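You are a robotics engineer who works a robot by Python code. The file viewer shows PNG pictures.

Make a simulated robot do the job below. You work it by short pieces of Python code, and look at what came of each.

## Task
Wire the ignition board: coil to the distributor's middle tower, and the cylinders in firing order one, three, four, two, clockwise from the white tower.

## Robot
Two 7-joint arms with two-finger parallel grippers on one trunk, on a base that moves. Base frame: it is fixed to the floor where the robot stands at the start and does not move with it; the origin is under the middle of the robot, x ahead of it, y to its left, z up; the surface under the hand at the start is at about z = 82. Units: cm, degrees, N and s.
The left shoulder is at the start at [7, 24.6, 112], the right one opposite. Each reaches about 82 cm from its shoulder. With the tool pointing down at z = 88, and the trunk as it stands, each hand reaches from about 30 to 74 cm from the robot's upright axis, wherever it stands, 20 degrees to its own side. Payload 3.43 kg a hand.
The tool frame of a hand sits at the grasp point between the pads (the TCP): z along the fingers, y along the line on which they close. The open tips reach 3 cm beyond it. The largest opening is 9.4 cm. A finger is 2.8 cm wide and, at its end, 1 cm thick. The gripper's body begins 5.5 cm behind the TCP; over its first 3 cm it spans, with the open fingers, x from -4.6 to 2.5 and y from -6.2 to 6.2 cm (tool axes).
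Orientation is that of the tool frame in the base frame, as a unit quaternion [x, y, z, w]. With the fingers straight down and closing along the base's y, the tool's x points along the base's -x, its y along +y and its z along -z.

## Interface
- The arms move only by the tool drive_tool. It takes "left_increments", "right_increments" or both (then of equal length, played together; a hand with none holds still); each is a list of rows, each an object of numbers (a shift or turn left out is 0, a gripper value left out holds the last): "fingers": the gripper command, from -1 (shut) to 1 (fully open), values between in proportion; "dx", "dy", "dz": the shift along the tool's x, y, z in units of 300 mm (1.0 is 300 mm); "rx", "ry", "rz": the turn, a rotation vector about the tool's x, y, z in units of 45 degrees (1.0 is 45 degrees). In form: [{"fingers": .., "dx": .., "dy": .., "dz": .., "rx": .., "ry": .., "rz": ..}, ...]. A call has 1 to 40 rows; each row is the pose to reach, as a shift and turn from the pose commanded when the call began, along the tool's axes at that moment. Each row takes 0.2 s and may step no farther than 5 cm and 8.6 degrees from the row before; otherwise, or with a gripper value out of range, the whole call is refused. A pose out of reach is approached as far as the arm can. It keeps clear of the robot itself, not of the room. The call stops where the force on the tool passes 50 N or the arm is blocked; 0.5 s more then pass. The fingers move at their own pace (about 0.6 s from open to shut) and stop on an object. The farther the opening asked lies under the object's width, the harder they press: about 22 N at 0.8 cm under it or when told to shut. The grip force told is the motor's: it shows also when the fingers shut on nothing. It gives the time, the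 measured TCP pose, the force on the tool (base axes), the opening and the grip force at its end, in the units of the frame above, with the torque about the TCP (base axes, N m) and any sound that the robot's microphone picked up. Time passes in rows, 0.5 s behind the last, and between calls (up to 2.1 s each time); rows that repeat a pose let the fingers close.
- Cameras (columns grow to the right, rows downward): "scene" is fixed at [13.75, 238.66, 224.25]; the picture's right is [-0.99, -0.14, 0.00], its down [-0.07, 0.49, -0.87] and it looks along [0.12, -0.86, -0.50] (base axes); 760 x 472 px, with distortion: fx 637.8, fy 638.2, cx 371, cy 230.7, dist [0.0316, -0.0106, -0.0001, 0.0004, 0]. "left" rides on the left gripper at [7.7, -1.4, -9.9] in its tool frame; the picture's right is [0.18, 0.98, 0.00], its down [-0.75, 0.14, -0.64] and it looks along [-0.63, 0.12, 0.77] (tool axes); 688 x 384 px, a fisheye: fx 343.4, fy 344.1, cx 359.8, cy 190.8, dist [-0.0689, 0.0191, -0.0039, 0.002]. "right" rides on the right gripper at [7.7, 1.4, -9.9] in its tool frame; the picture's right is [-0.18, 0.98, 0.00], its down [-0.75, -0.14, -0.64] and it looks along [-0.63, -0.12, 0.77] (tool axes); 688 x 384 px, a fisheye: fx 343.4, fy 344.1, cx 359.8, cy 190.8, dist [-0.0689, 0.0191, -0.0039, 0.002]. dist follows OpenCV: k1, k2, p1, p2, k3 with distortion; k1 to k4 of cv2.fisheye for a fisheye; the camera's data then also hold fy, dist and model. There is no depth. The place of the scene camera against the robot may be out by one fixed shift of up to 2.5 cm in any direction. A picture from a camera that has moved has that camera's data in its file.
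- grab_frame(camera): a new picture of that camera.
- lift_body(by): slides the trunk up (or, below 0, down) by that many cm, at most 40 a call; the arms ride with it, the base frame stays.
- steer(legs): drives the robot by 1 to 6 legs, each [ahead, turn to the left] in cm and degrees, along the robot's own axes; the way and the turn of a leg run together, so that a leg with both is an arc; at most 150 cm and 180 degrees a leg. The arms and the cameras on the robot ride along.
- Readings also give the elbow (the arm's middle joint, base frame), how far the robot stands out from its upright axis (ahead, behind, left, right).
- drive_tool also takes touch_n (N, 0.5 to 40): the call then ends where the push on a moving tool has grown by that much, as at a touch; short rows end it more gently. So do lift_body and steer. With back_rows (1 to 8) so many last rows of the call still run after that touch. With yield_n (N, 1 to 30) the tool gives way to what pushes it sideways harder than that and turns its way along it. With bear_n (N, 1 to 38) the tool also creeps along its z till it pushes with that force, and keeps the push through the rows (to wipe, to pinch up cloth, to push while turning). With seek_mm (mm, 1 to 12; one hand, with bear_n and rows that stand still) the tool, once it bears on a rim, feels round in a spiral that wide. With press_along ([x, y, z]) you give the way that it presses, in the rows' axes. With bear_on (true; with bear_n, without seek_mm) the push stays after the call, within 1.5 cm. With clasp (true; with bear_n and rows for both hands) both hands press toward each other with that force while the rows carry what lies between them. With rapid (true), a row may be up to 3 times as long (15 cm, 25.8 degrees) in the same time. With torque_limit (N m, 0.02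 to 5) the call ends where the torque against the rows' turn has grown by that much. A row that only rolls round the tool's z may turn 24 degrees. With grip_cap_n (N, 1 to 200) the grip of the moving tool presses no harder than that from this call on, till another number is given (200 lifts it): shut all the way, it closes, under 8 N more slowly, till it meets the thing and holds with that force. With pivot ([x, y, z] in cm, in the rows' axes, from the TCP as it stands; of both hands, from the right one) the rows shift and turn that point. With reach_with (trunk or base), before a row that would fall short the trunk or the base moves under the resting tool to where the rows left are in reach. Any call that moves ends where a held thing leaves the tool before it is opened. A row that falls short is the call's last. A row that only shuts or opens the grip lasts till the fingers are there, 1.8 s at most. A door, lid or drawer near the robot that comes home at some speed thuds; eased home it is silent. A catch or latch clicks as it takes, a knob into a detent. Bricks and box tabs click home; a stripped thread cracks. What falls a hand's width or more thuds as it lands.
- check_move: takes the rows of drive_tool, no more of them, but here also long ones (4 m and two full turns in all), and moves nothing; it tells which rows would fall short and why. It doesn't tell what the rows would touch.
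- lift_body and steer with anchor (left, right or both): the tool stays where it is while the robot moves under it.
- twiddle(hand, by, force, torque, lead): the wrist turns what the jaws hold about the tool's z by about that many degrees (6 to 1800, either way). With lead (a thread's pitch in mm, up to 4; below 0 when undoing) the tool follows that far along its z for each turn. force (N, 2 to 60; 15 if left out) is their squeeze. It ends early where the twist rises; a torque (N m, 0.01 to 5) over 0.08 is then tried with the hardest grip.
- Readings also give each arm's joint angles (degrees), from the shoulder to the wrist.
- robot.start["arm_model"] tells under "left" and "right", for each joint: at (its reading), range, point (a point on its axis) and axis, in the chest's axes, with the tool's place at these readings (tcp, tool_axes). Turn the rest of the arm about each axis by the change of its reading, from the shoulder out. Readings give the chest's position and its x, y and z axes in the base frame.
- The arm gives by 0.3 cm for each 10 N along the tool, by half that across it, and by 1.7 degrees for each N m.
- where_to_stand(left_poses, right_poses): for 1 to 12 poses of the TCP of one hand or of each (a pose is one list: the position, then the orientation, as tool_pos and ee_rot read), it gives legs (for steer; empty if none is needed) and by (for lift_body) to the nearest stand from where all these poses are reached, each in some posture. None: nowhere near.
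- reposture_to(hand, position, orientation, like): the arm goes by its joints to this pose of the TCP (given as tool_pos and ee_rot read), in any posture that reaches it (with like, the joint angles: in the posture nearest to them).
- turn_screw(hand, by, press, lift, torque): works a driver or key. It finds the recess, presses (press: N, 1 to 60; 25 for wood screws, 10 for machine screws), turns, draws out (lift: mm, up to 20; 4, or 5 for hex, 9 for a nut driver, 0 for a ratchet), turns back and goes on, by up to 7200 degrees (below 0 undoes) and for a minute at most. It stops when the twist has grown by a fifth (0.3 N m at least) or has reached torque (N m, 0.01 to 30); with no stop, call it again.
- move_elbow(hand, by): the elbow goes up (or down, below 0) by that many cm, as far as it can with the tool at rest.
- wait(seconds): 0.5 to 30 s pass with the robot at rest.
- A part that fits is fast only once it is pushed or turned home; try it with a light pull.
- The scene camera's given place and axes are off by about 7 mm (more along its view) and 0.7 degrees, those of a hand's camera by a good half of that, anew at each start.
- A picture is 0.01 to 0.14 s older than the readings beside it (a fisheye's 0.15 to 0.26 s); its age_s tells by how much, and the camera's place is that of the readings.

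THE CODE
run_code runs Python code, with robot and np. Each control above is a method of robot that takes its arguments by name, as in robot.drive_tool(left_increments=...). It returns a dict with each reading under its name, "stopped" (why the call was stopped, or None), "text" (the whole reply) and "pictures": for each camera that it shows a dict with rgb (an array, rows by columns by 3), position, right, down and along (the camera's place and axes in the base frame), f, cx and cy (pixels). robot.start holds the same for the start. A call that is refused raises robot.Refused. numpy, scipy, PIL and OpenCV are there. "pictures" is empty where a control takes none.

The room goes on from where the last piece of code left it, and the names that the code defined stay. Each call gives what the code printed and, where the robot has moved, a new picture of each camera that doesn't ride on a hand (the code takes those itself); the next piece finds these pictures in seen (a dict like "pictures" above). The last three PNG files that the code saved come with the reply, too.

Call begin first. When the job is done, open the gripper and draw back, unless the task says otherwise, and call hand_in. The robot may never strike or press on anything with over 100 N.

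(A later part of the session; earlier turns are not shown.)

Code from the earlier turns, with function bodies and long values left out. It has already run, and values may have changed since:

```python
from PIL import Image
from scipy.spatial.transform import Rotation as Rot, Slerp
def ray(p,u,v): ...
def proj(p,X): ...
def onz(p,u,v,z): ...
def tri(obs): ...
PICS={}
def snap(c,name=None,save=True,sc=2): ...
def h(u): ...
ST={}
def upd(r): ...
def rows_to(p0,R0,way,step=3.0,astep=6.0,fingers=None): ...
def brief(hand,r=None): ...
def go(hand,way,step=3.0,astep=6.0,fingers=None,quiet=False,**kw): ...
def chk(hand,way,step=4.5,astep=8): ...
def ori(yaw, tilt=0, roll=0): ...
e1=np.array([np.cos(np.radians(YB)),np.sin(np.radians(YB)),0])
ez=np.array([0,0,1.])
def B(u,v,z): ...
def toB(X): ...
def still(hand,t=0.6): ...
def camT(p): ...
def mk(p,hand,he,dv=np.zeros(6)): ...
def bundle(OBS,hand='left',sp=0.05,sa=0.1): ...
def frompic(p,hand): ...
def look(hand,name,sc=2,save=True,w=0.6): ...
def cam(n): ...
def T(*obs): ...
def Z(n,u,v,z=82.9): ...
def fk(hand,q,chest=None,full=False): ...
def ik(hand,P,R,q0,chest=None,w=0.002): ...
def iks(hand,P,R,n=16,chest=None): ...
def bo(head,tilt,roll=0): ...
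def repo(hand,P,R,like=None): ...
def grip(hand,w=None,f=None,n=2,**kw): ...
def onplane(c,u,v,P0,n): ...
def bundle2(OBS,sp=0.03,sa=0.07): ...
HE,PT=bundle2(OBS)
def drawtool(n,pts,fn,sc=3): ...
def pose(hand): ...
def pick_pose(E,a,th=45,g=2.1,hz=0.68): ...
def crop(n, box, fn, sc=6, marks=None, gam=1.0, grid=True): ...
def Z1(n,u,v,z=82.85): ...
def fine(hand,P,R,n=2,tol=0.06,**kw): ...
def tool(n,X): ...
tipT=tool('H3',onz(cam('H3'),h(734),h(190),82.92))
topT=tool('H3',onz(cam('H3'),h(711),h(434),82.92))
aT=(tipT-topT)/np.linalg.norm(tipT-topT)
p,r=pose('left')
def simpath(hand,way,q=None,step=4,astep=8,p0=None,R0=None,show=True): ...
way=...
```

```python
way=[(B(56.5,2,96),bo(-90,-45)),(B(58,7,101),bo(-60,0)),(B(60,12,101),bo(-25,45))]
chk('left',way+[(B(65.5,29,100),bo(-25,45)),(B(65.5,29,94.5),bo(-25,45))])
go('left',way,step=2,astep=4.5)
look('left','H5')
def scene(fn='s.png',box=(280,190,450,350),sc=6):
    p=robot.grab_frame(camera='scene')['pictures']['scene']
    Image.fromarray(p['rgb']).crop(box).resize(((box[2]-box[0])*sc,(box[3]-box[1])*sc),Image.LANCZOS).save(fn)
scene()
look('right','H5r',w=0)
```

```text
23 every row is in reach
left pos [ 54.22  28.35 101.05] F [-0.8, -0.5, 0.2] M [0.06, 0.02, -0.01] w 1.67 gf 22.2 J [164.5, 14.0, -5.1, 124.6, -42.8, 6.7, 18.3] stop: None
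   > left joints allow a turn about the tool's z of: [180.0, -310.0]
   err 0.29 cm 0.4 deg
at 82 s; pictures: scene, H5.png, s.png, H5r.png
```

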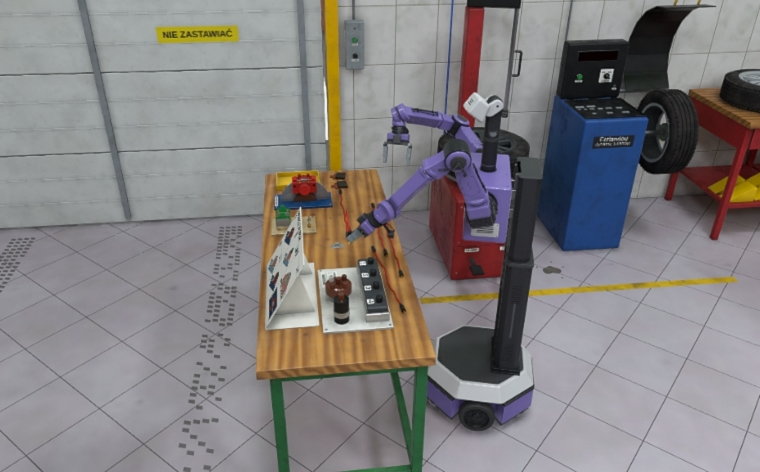

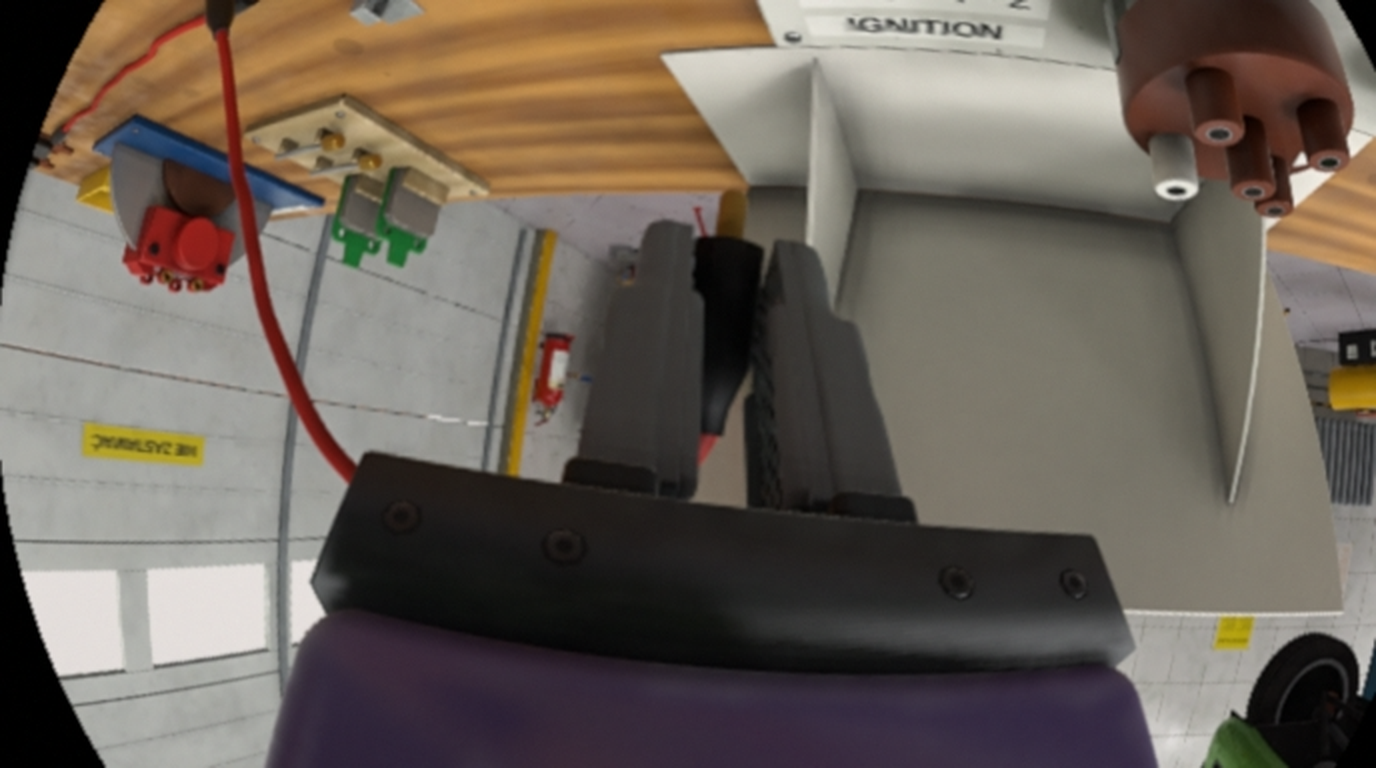

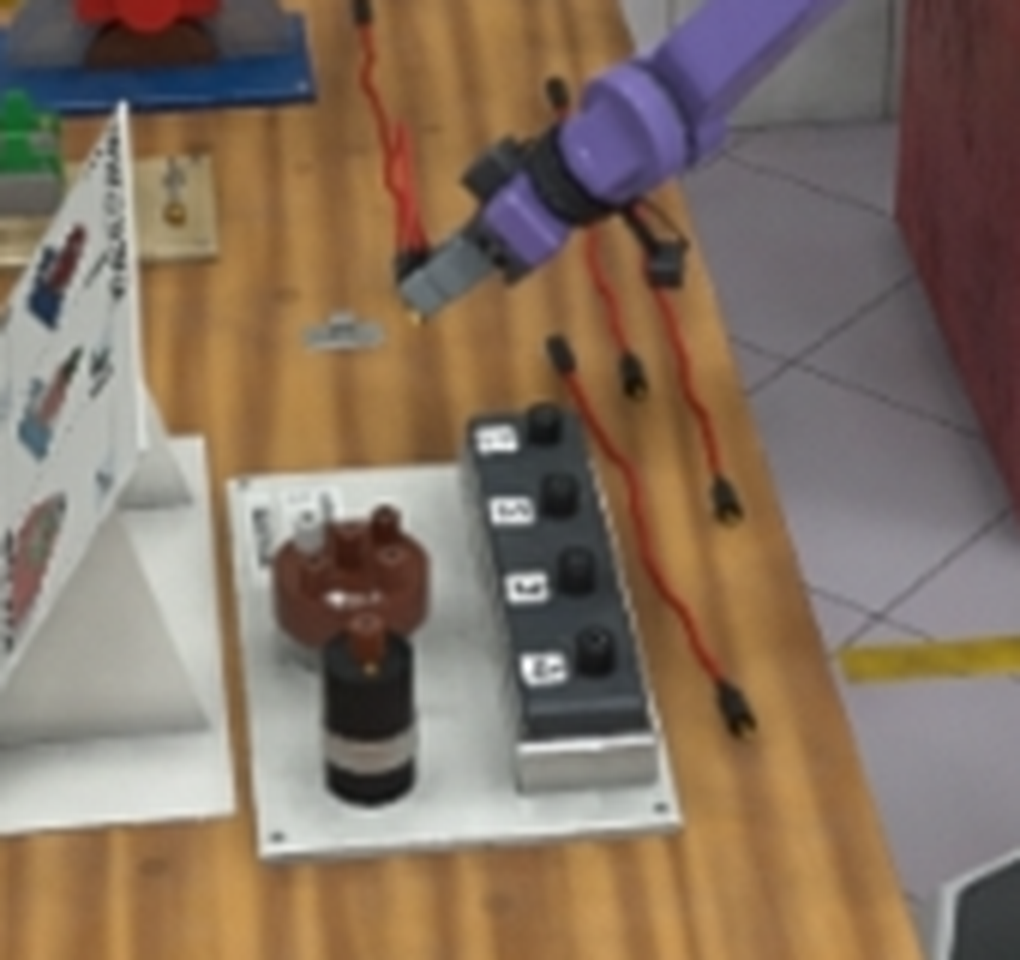

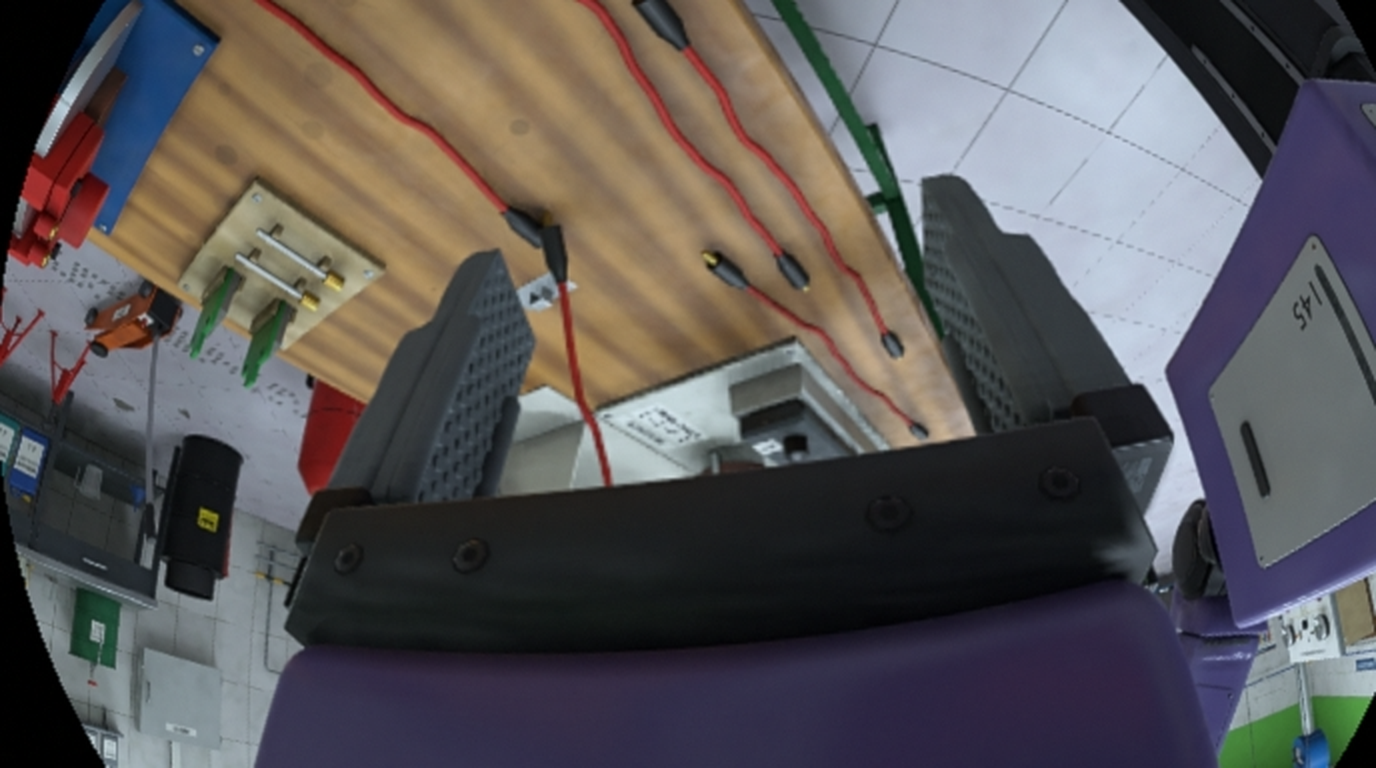

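```python
go('right',(B(46,-16,110),bo(50,42)))
look('right','H6r')
```

```text
right pos [ 48.57  -2.68 110.07] F [0.5, -0.6, 0.7] M [0.03, 0.01, 0.01] w 9.36 gf 0.1 J [112.9, 46.2, 85.4, 112.2, -53.8, -62.4, 16.8] stop: None
   > right joints allow a turn about the tool's z of: [240.0, -200.0]
   err 0.11 cm 0.2 deg
at 88 s; pictures: scene, H6r.png
```

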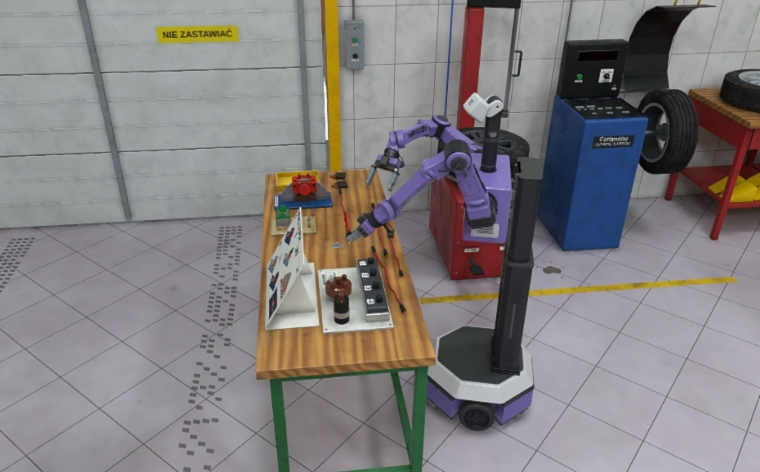

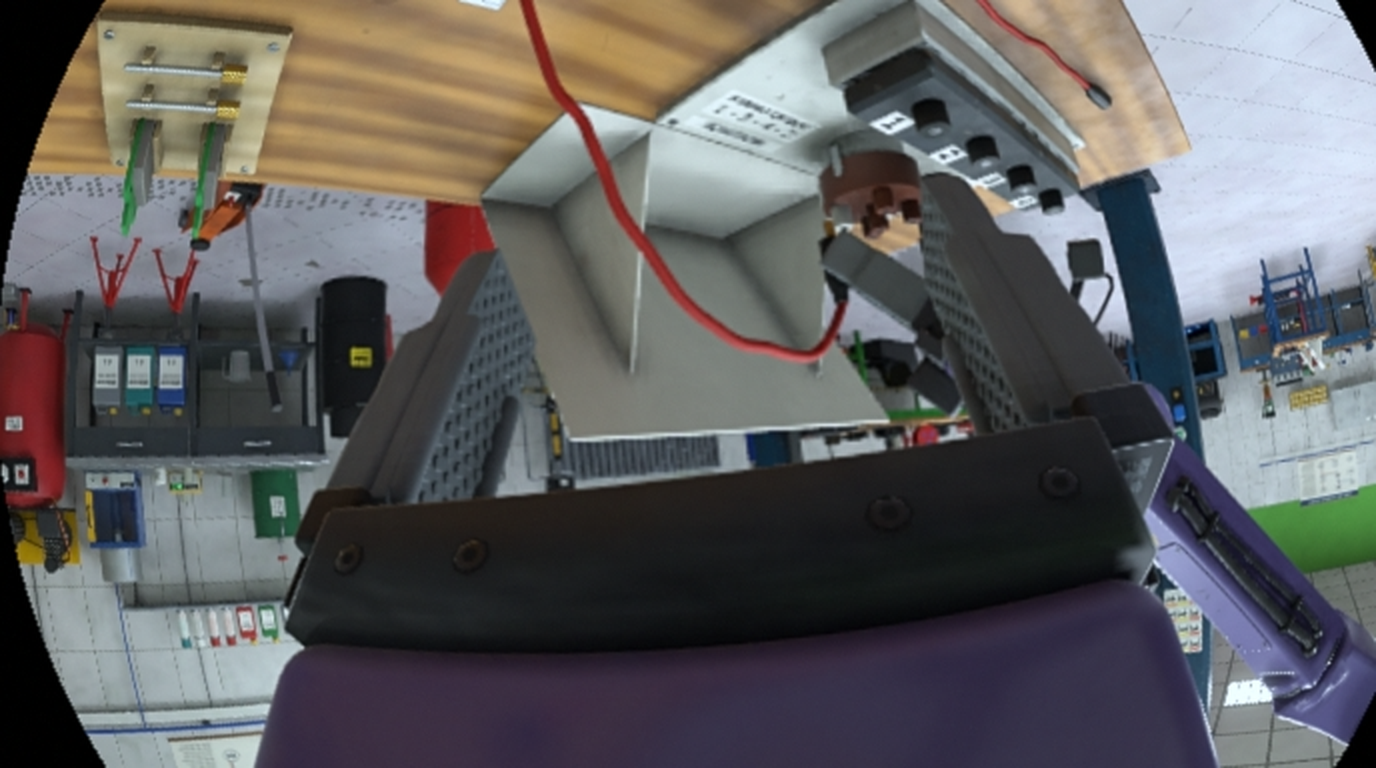

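```python
print('free top',T(('H5',221,31),('H5r',562,281)))
look('left','H6',w=0,save=False)
tp,tR=PICS['H6']['tp'],PICS['H6']['tR']
topT=tipT-5.83*np.array([.707,0,.707])
def sheet(ims,fn):
    W=sum(i.width for i in ims);H=max(i.height for i in ims);s=Image.new('RGB',(W,H));x=0
    for i in ims: s.paste(i,(x,0));x+=i.width
    s.save(fn)
def around(n,X,r=40,sc=8,marks=None,gam=0.7,ry=None):
    u,v=proj(cam(n),X);ry=ry or r
    return crop(n,(u-r,v-ry,u+r,v+ry),None,sc,marks,gam)
mk_=[tp+tR.apply(tipT),tp+tR.apply(topT),tp+tR.apply(tipT-1.43*np.array([.707,0,.707]))]
sheet([around('H6r',mk_[2],40,8,mk_),around('H6',mk_[2],40,8,mk_)],'c.png')
for q in [(800,357),(740,343),(680,295),(600,160),(530,10)]: print(toB(onplane(cam('H6r'),h(q[0]),h(q[1]),mk_[0],e1)))
print(toB(mk_[0]),toB(mk_[1]))
X=T(('H5',221,31),('H5r',562,281))[0]
print('free tip if in plane',toB(onplane(cam('H5r'),h(548),h(212),B(*X),e1)))
```

```text
free top (array([ 58.97, -15.76,  86.63]), [array([-0. , -0.1]), array([-0.1,  0.1])])
[ 61.92   5.92 106.29]
[ 61.92   1.11 105.69]
[ 61.92  -2.71 103.38]
[61.92 -6.98 96.6 ]
[ 61.92 -11.07  87.82]
[61.92 11.19 96.54] [ 61.9   11.21 102.36]
free tip if in plane [ 58.97 -18.14  81.14]
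at 90 s; pictures: c.png
```

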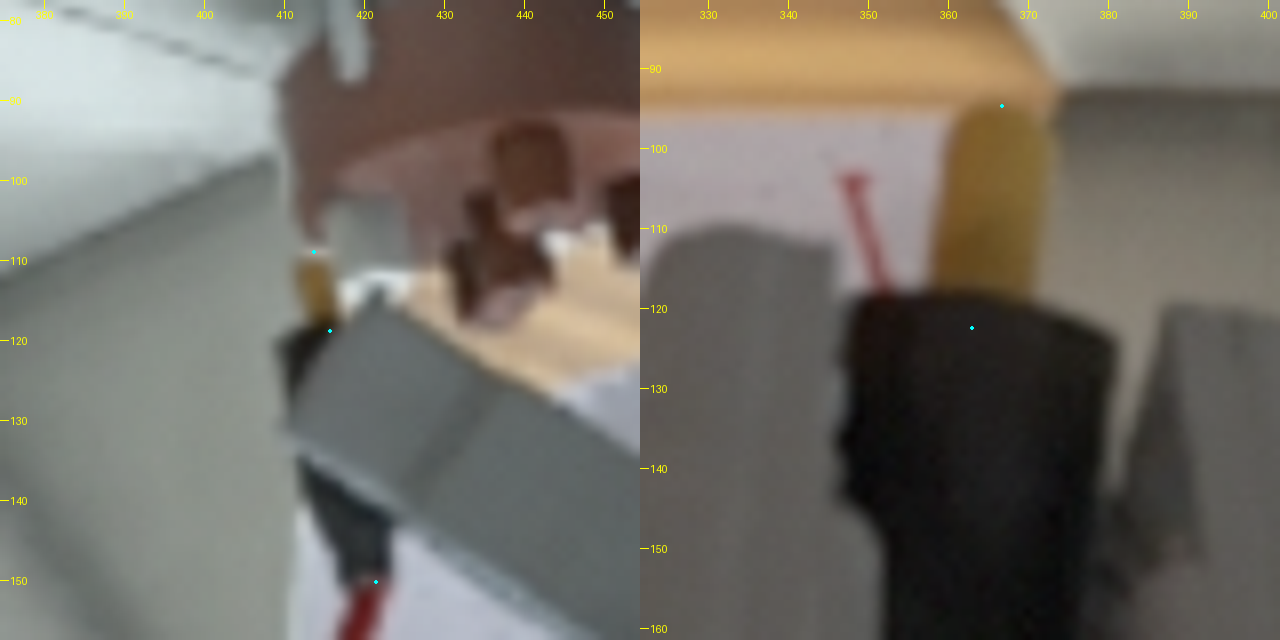

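```python
def ins_pose(S,hd,hgt,tip,a=np.array([.70711,0,.70711])):
    a=np.array(a,float)/np.linalg.norm(a)
    th=np.degrees(np.arctan2(a[0],a[2]));R=bo(hd,th)
    w=R.apply(a);ax=np.cross(w,-ez);R=Rot.from_rotvec(ax)*R
    return S+hgt*ez-R.apply(tip),R
P,R=ins_pose(PT['M'],-25,3,tipT)
go('left',[(B(59,24,101),R),(P+[0,0,1.5],R),(P,R)],step=1.2)
go('right',(B(54,-8,108),bo(65,45)))
look('left','I1');look('right','I1r',w=0)
```

```text
left pos [55.45 45.95 99.49] F [0.2, 0.3, -0.6] M [0.04, 0.03, -0.02] w 1.67 gf 21.3 J [153.2, 15.5, -30.2, 106.2, -110.6, 35.0, 62.2] stop: None
   > left joints allow a turn about the tool's z of: [280.0, -120.0]
   err 0.23 cm 0.3 deg
right pos [ 54.18   7.09 107.95] F [0.0, 0.4, -0.7] M [0.0, -0.02, -0.03] w 9.36 gf 0.0 J [100.7, 25.2, 91.4, 86.9, -47.1, -63.3, -5.7] stop: None
   > right joints allow a turn about the tool's z of: [240.0, -180.0]
   err 0.35 cm 0.4 deg
at 101 s; pictures: scene, I1.png, I1r.png
```

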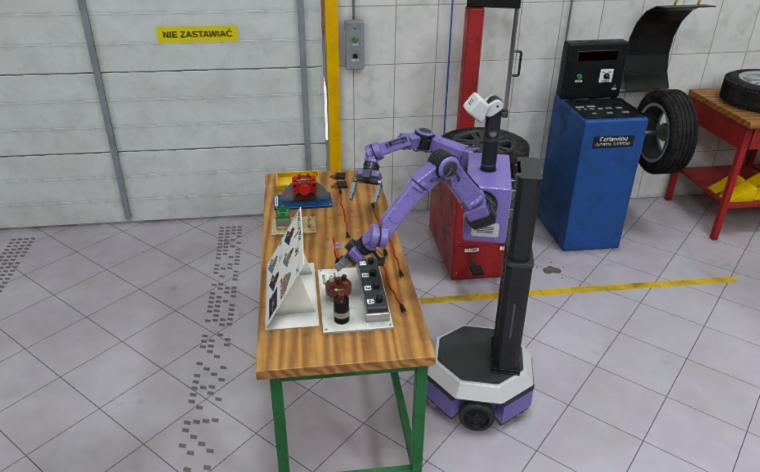

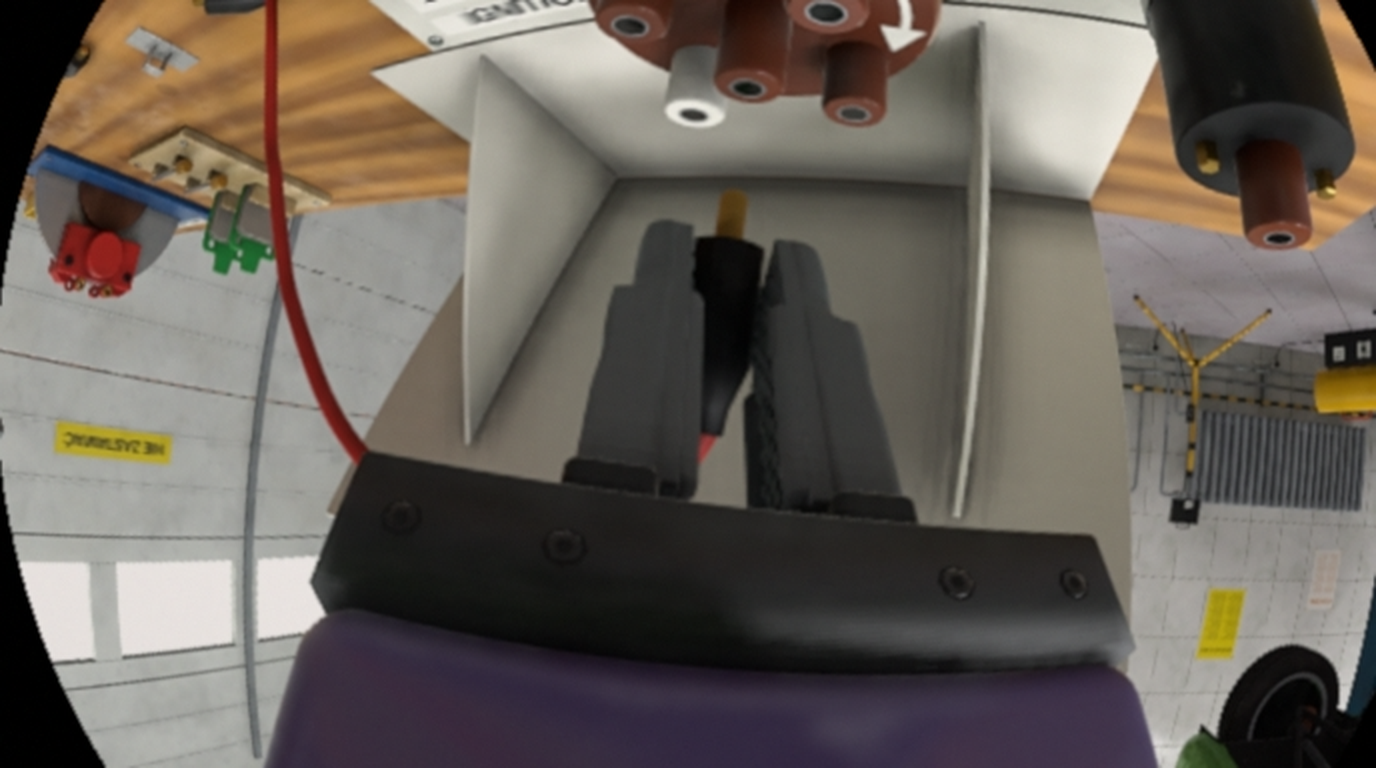

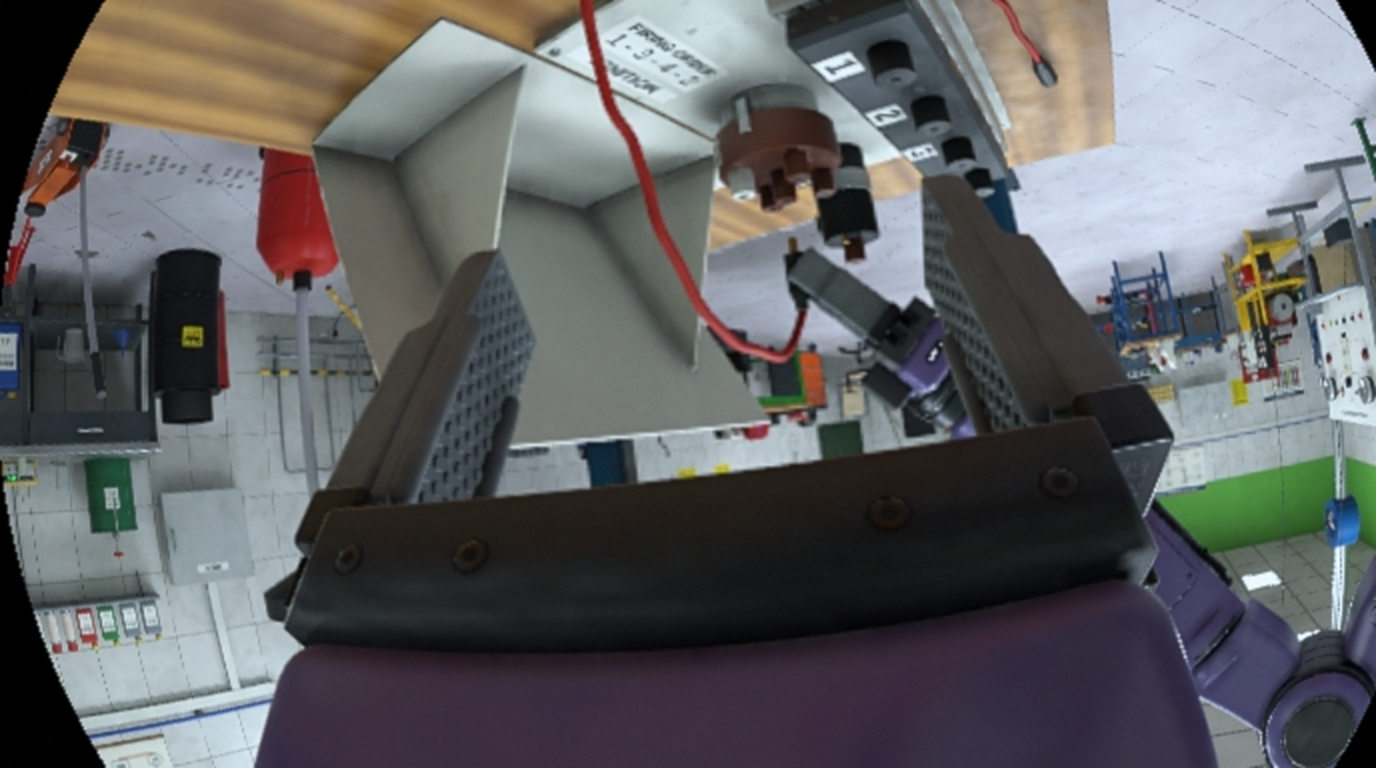

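```python
AT=np.array([.70711,0,.70711])
def view(tag,S,tip,a=AT,right=True,fn='c.png',rr=30,w=0.6):
    look('left',tag,w=w,save=False)
    tp,tR=PICS[tag]['tp'],PICS[tag]['tR']
    m=[tp+tR.apply(tip),tp+tR.apply(tip-1.43*a),tp+tR.apply(tip-5.83*a),S]
    ims=[around(tag,(m[0]+S)/2,45,8,m)]
    if right:
        look('right',tag+'r',w=0,save=False);ims.append(around(tag+'r',(m[0]+S)/2,rr,360//rr,m))
    sheet(ims,fn)
    print('tip-socket (bench)',toB(m[0]-S),'axis',toB(tR.apply(a)),'F',toB(np.array(ST['left_ft_force'])),'socket px',proj(cam(tag),S),'tip px',proj(cam(tag),m[0]))
print(proj(cam('I1'),PT['M'])*2+.5,proj(cam('I1'),PT['W'])*2+.5,proj(cam('I1'),PT['D2'])*2+.5,proj(cam('I1'),PT['C'])*2+.5,proj(cam('I1'),PT['D4'])*2+.5,proj(cam('I1'),PT['D3'])*2+.5)
P,R=ins_pose(PT['M'],-25,0.7,tipT)
go('left',(P,R),step=0.5,touch_n=4)
view('I2',PT['M'],tipT)
```

```text
[744.25  84.28] [690.72 111.07] [850.86 108.12] [1278.    233.25] [822.8    5.44] [625.6   22.63]
left pos [55.27 45.75 97.02] F [-0.8, 0.1, -0.2] M [0.06, -0.03, -0.02] w 1.67 gf 22.1 J [152.3, 19.8, -27.9, 107.2, -105.1, 30.9, 55.5] stop: None
   > left joints allow a turn about the tool's z of: [280.0, -120.0]
   err 0.15 cm 0.1 deg
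tip-socket (bench) [-0.11 -0.06  0.66] axis [ 0.  0. -1.] F [-0.39 -1.35  0.8 ] socket px [370.26  83.55] tip px [366.75  94.75]
at 105 s; pictures: scene, c.png
```

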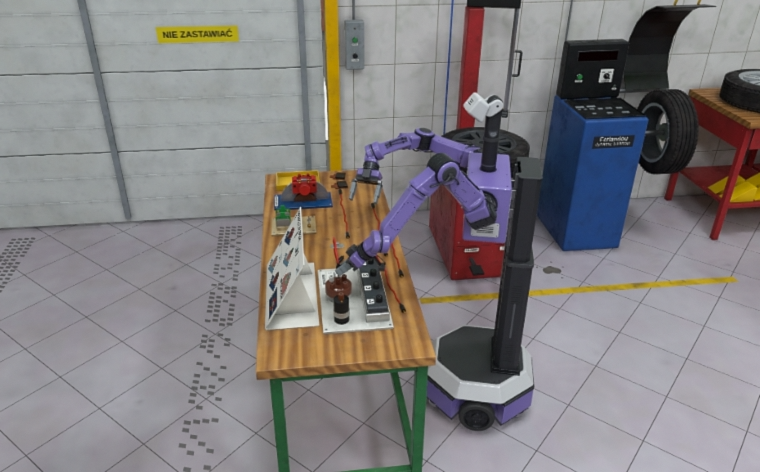

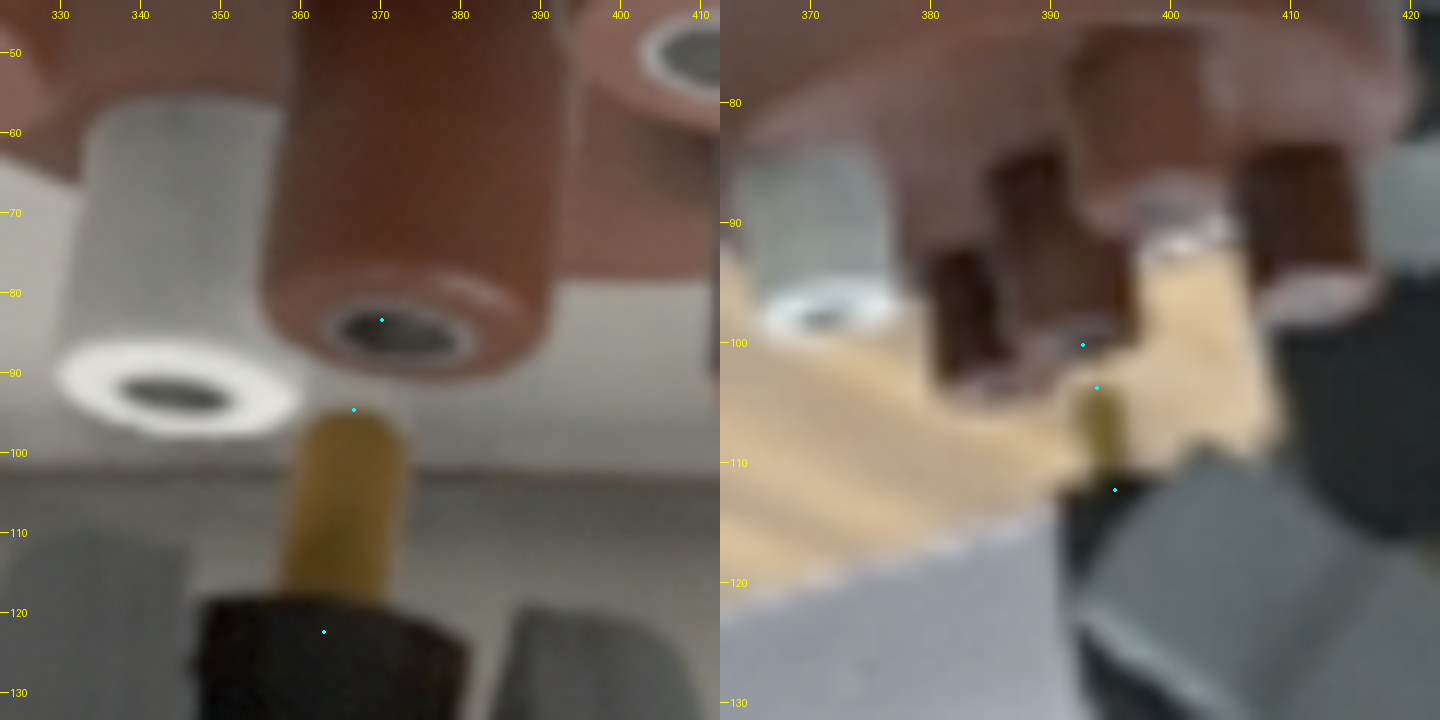

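```python
def offs(tag,sl,sr,tl,tr):
    S,r1=tri([(cam(tag),*sl),(cam(tag+'r'),*sr)]);Tp,r2=tri([(cam(tag),*tl),(cam(tag+'r'),*tr)])
    print('socket',toB(S),'tip',toB(Tp),'socket-tip',toB(S-Tp),r1,r2);return S-Tp
d=offs('I2',(372.3,85.3),(393.3,99.6),(366.75,94.6),(393.6,103.3))
def shift(hand,d,step=0.3,**kw):
    p,r=pose(hand);return go(hand,(p+np.array(d,float),r),step=step,**kw)
shift('left',[d[0],d[1],-0.4],quiet=True)
view('I3',PT['M'],tipT)
```

```text
socket [67.83 27.94 91.98] tip [67.78 27.76 92.59] socket-tip [ 0.05  0.18 -0.61] [array([-0.3, -2.2]), array([-0.1,  0.7])] [array([-0.1, -0.7]), array([-0. ,  0.2])]
tip-socket (bench) [-0.07  0.04  0.3 ] axis [ 0. -0. -1.] F [-0.44  0.65 -0.4 ] socket px [367.21  89.81] tip px [366.75  94.75]
at 109 s; pictures: scene, c.png
```

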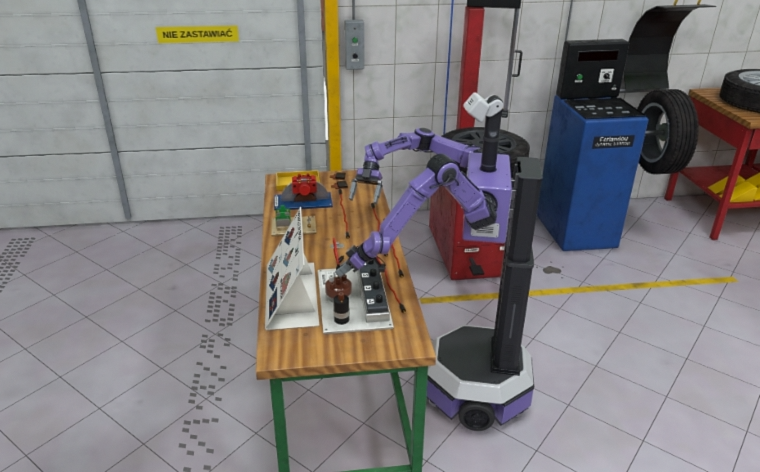

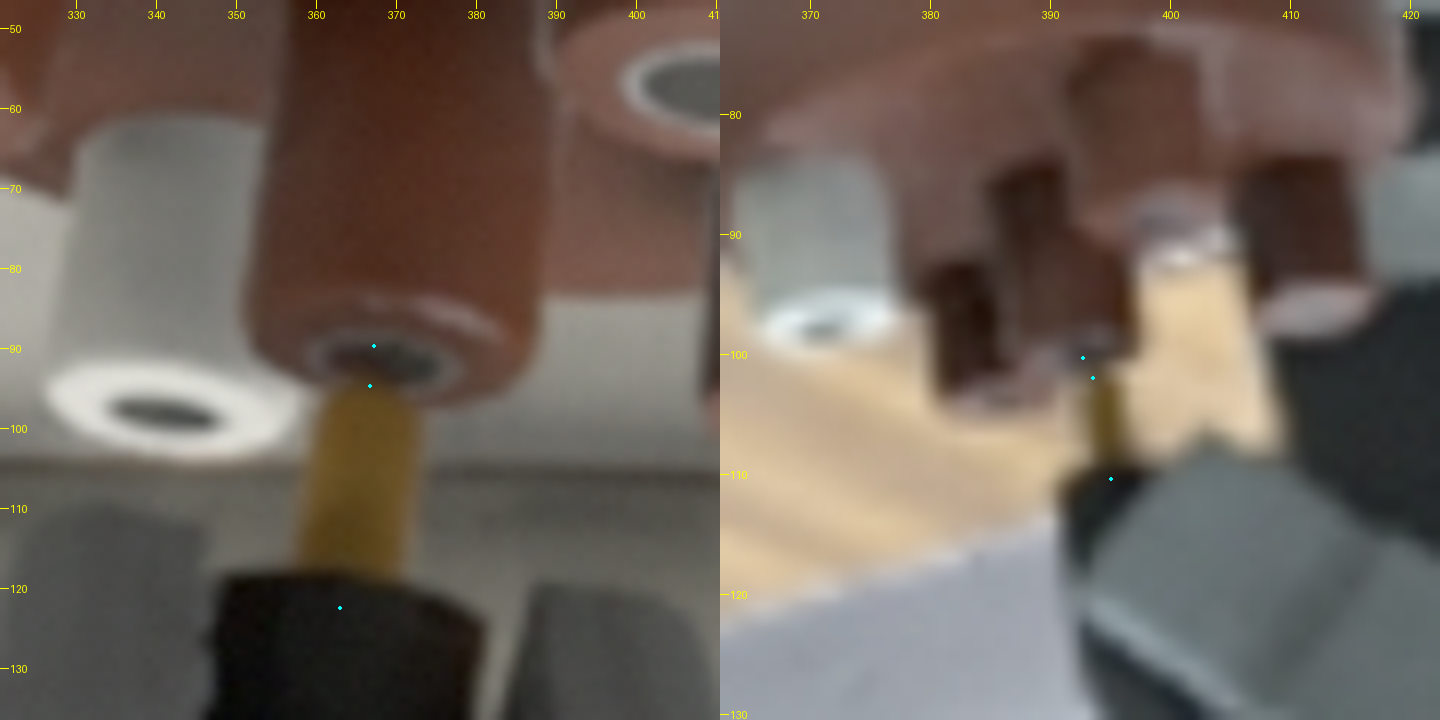

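```python
shift('left',B(0.06,0.04,0),quiet=True)
shift('left',[0,0,-1.8],step=0.08,touch_n=6)
view('I4',PT['M'],tipT)
```

```text
left pos [55.38 45.86 95.66] F [4.3, -0.8, 1.3] M [0.04, -0.15, 0.01] w 1.67 gf 22.6 J [151.2, 22.9, -26.5, 106.7, -102.6, 29.0, 51.6] stop: stopped in row 19 (left hand): the force on the tool changed by as much as was asked; the commanded pose now lies on the row's line, as far along as the tool got
   > left joints allow a turn about the tool's z of: [270.0, -120.0]
   > stopped in row 19 (left hand): the force on the tool changed by as much as was asked; the commanded pose now lies on the row's line, as far along as the tool got
   err 0.71 cm 0.4 deg
tip-socket (bench) [ 0.04 -0.09 -0.78] axis [ 0.01 -0.   -1.  ] F [ 3.19 -1.23  3.1 ] socket px [366.32 109.43] tip px [366.75  94.75]
at 117 s; pictures: scene, c.png
```

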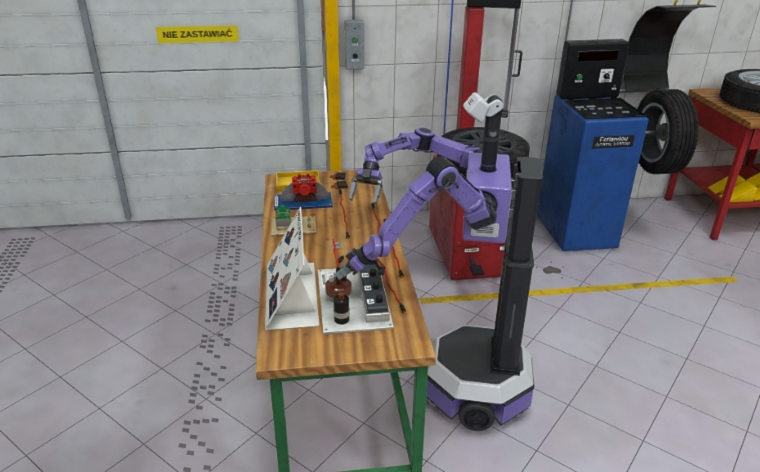

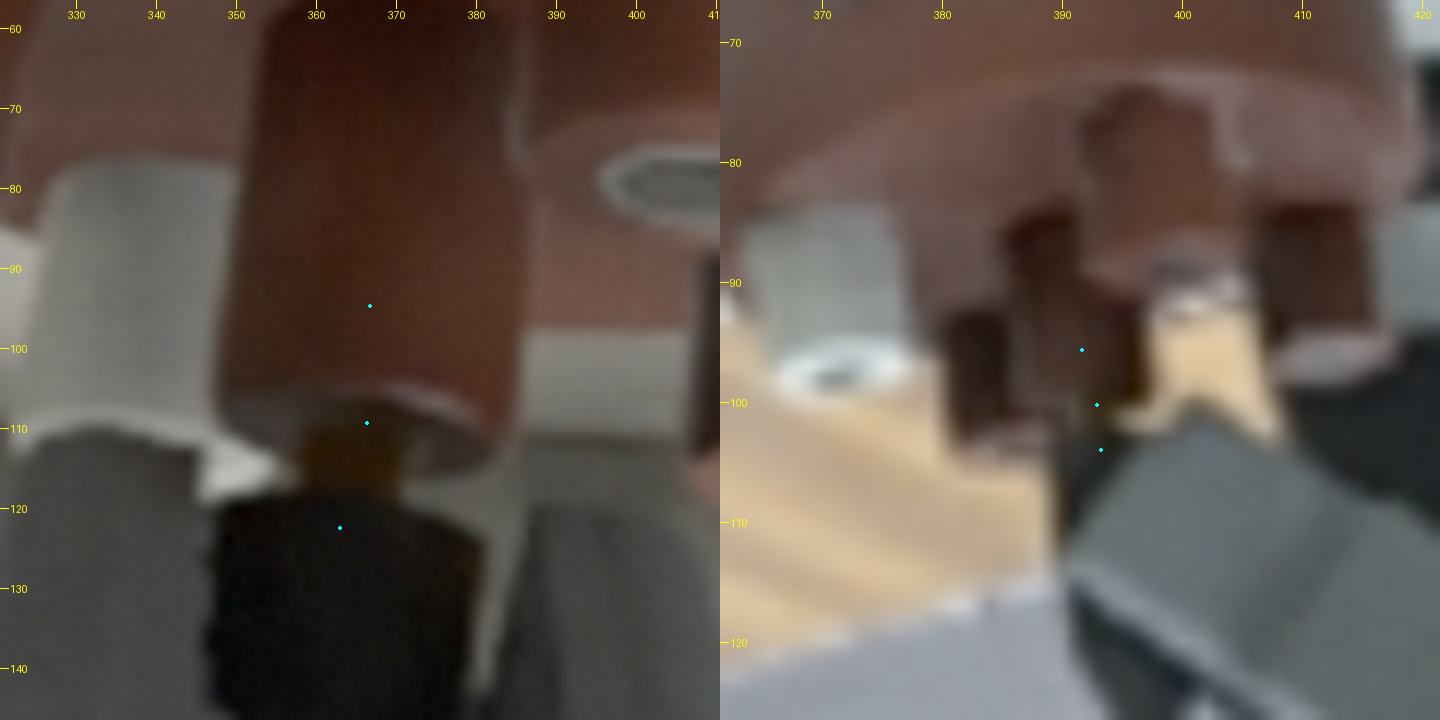

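```python
shift('left',B(0.1,-0.03,0),quiet=True)
shift('left',B(0.04,-0.02,-0.9),step=0.06,touch_n=14)
view('I5',PT['M'],tipT)
```

```text
left pos [55.21 45.95 95.46] F [-0.8, 0.2, 13.2] M [-0.01, -0.23, -0.04] w 1.66 gf 21.7 J [150.8, 24.2, -26.0, 106.5, -100.8, 28.5, 49.2] stop: None
   > left joints allow a turn about the tool's z of: [270.0, -120.0]
   err 0.66 cm 0.6 deg
tip-socket (bench) [ 0.08 -0.11 -1.  ] axis [ 0.02 -0.   -1.  ] F [-1.58 -0.07 13.4 ] socket px [365.89 113.63] tip px [366.75  94.75]
at 122 s; pictures: scene, c.png
```

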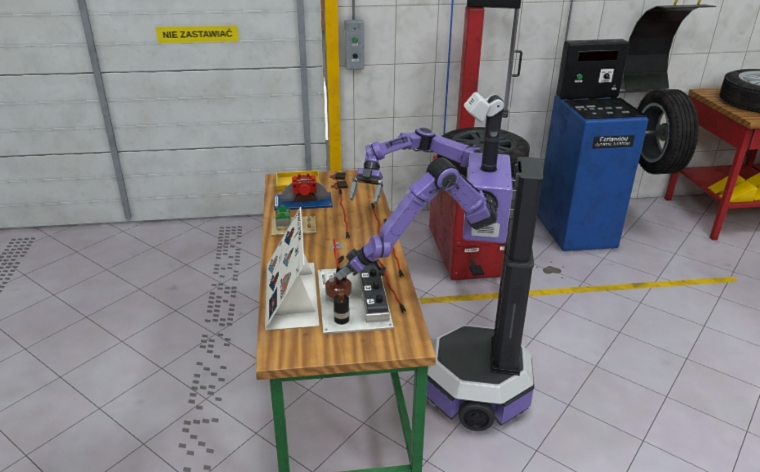

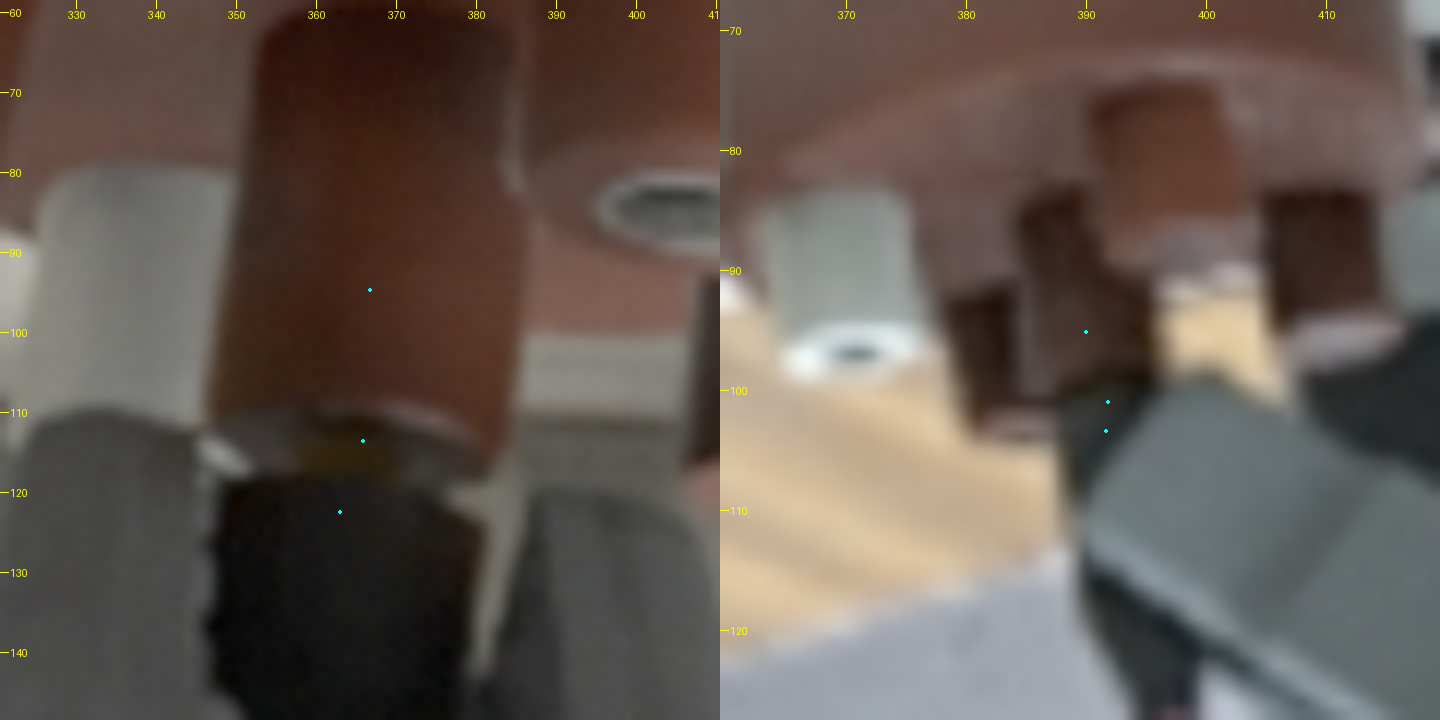

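```python
def depth(S,tip):
    p,r=pose('left');return toB(p+r.apply(tip)-S)
def snd(r):
    return [l for l in r['text'].split('\n') if not any(l.startswith(k) for k in ['left_','right_','time_s','trunk travel','robot x','stands out','chest','left joints','right joints'])]
def rel(hand,d,n=3,**kw):
    p,r=pose(hand);dd=r.inv().apply(np.array(d,float))/30
    rows=[dict(dx=float(dd[0]*i/n),dy=float(dd[1]*i/n),dz=float(dd[2]*i/n)) for i in range(1,n+1)]
    return upd(robot.drive_tool(**{hand+'_increments':rows},**kw))
for i in range(5):
    r=rel('left',[0,0,-0.15])
    F=toB(np.array(ST['left_ft_force']));print(depth(PT['M'],tipT),F,snd(r))
    if F[2]>22: break
view('I6',PT['M'],tipT)
```

```text
[ 0.08 -0.07 -1.38] [-1.58 -0.8  11.  ] ['heard: snap']
[ 0.02  0.   -1.36] [-1.02 -0.64 10.5 ] []
[ 0.02  0.01 -1.36] [-1.52  0.13 12.7 ] []
[ 0.08 -0.02 -1.36] [-1.22 -0.27 15.5 ] []
[ 0.19  0.06 -1.48] [ 1.1  0.2 18.9] []
tip-socket (bench) [ 0.19  0.06 -1.48] axis [ 0.03 -0.01 -1.  ] F [ 1.  -0.5 19. ] socket px [360.53 122.37] tip px [366.75  94.75]
at 126 s; pictures: scene, c.png
```

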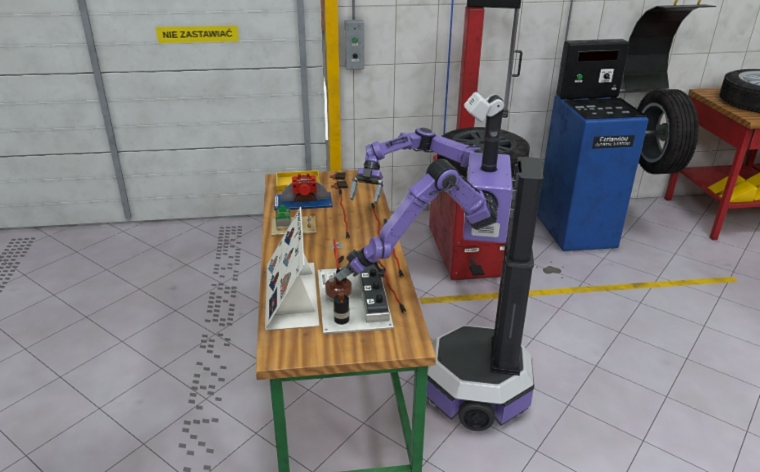

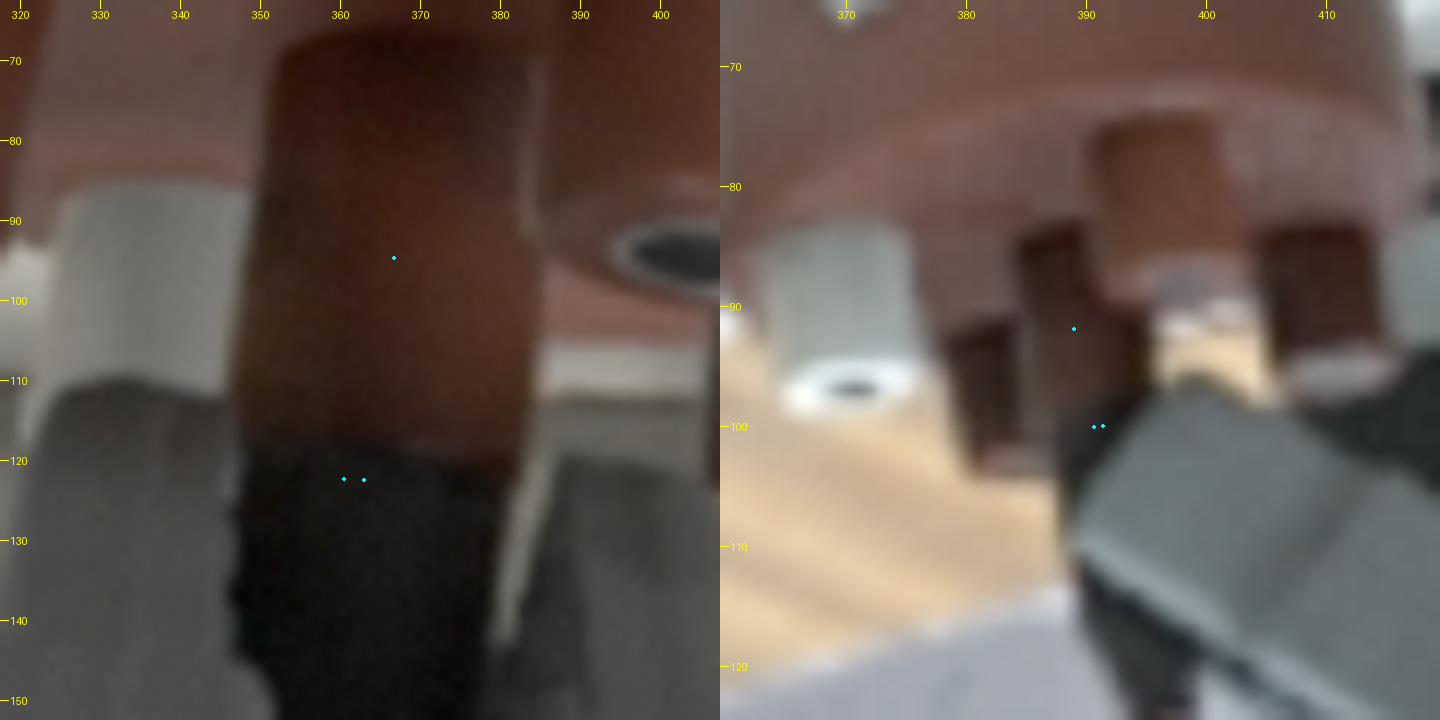

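```python
def Fb(hand='left'): return toB(np.array(ST[hand+'_ft_force']))
def unload(S,tip,pull=3.5):
    for i in range(8):
        F=Fb()
        if F[2]<-pull+1: break
        dz=min(0.6,max(0.08,(F[2]+pull)/22))
        r=rel('left',[0,0,dz]);print('  ',depth(S,tip),Fb(),snd(r))
    still('left');print('pull',depth(S,tip),Fb())
    r=rel('left',[0,0,Fb()[2]/20]);print('rest',depth(S,tip),Fb(),snd(r))
unload(PT['M'],tipT)
def release(w=3.0,back=6,up=2):
    grip('left',w)
    p,r=pose('left');z=r.apply([0,0,1])
    go('left',[(p-z*3,r),(p-z*back+[0,0,up],r)],step=0.8,touch_n=8)
release()
look('left','I7')
scene()
```

```text
[ 0.13 -0.02 -1.46] [-0.1  -1.43  8.  ] []
   [-0.   -0.05 -1.44] [-0.3  -1.06 -1.7 ] []
   [ 0.09  0.11 -1.42] [-2.24 -2.37 -3.1 ] []
pull [ 0.09  0.1  -1.41] [-1.46 -2.18 -4.8 ]
rest [ 0.14 -0.01 -1.33] [-1.2  -0.91  1.2 ] []
left pos [55.38 45.94 94.96] F [0.2, -0.4, -0.1] M [-0.03, 0.05, -0.01] w 2.96 gf 0.0 J [150.2, 23.6, -26.1, 106.4, -101.0, 28.8, 49.6] stop: None
   > left joints allow a turn about the tool's z of: [270.0, -120.0]
left pos [ 51.18  46.48 101.1 ] F [0.4, -0.2, 0.2] M [0.01, -0.01, 0.01] w 2.96 gf 0.1 J [160.1, 13.3, -36.1, 113.9, -111.1, 38.7, 57.0] stop: None
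   > left joints allow a turn about the tool's z of: [240.0, -120.0]
   err 0.11 cm 0.1 deg
at 135 s; pictures: scene, I7.png, s.png
```

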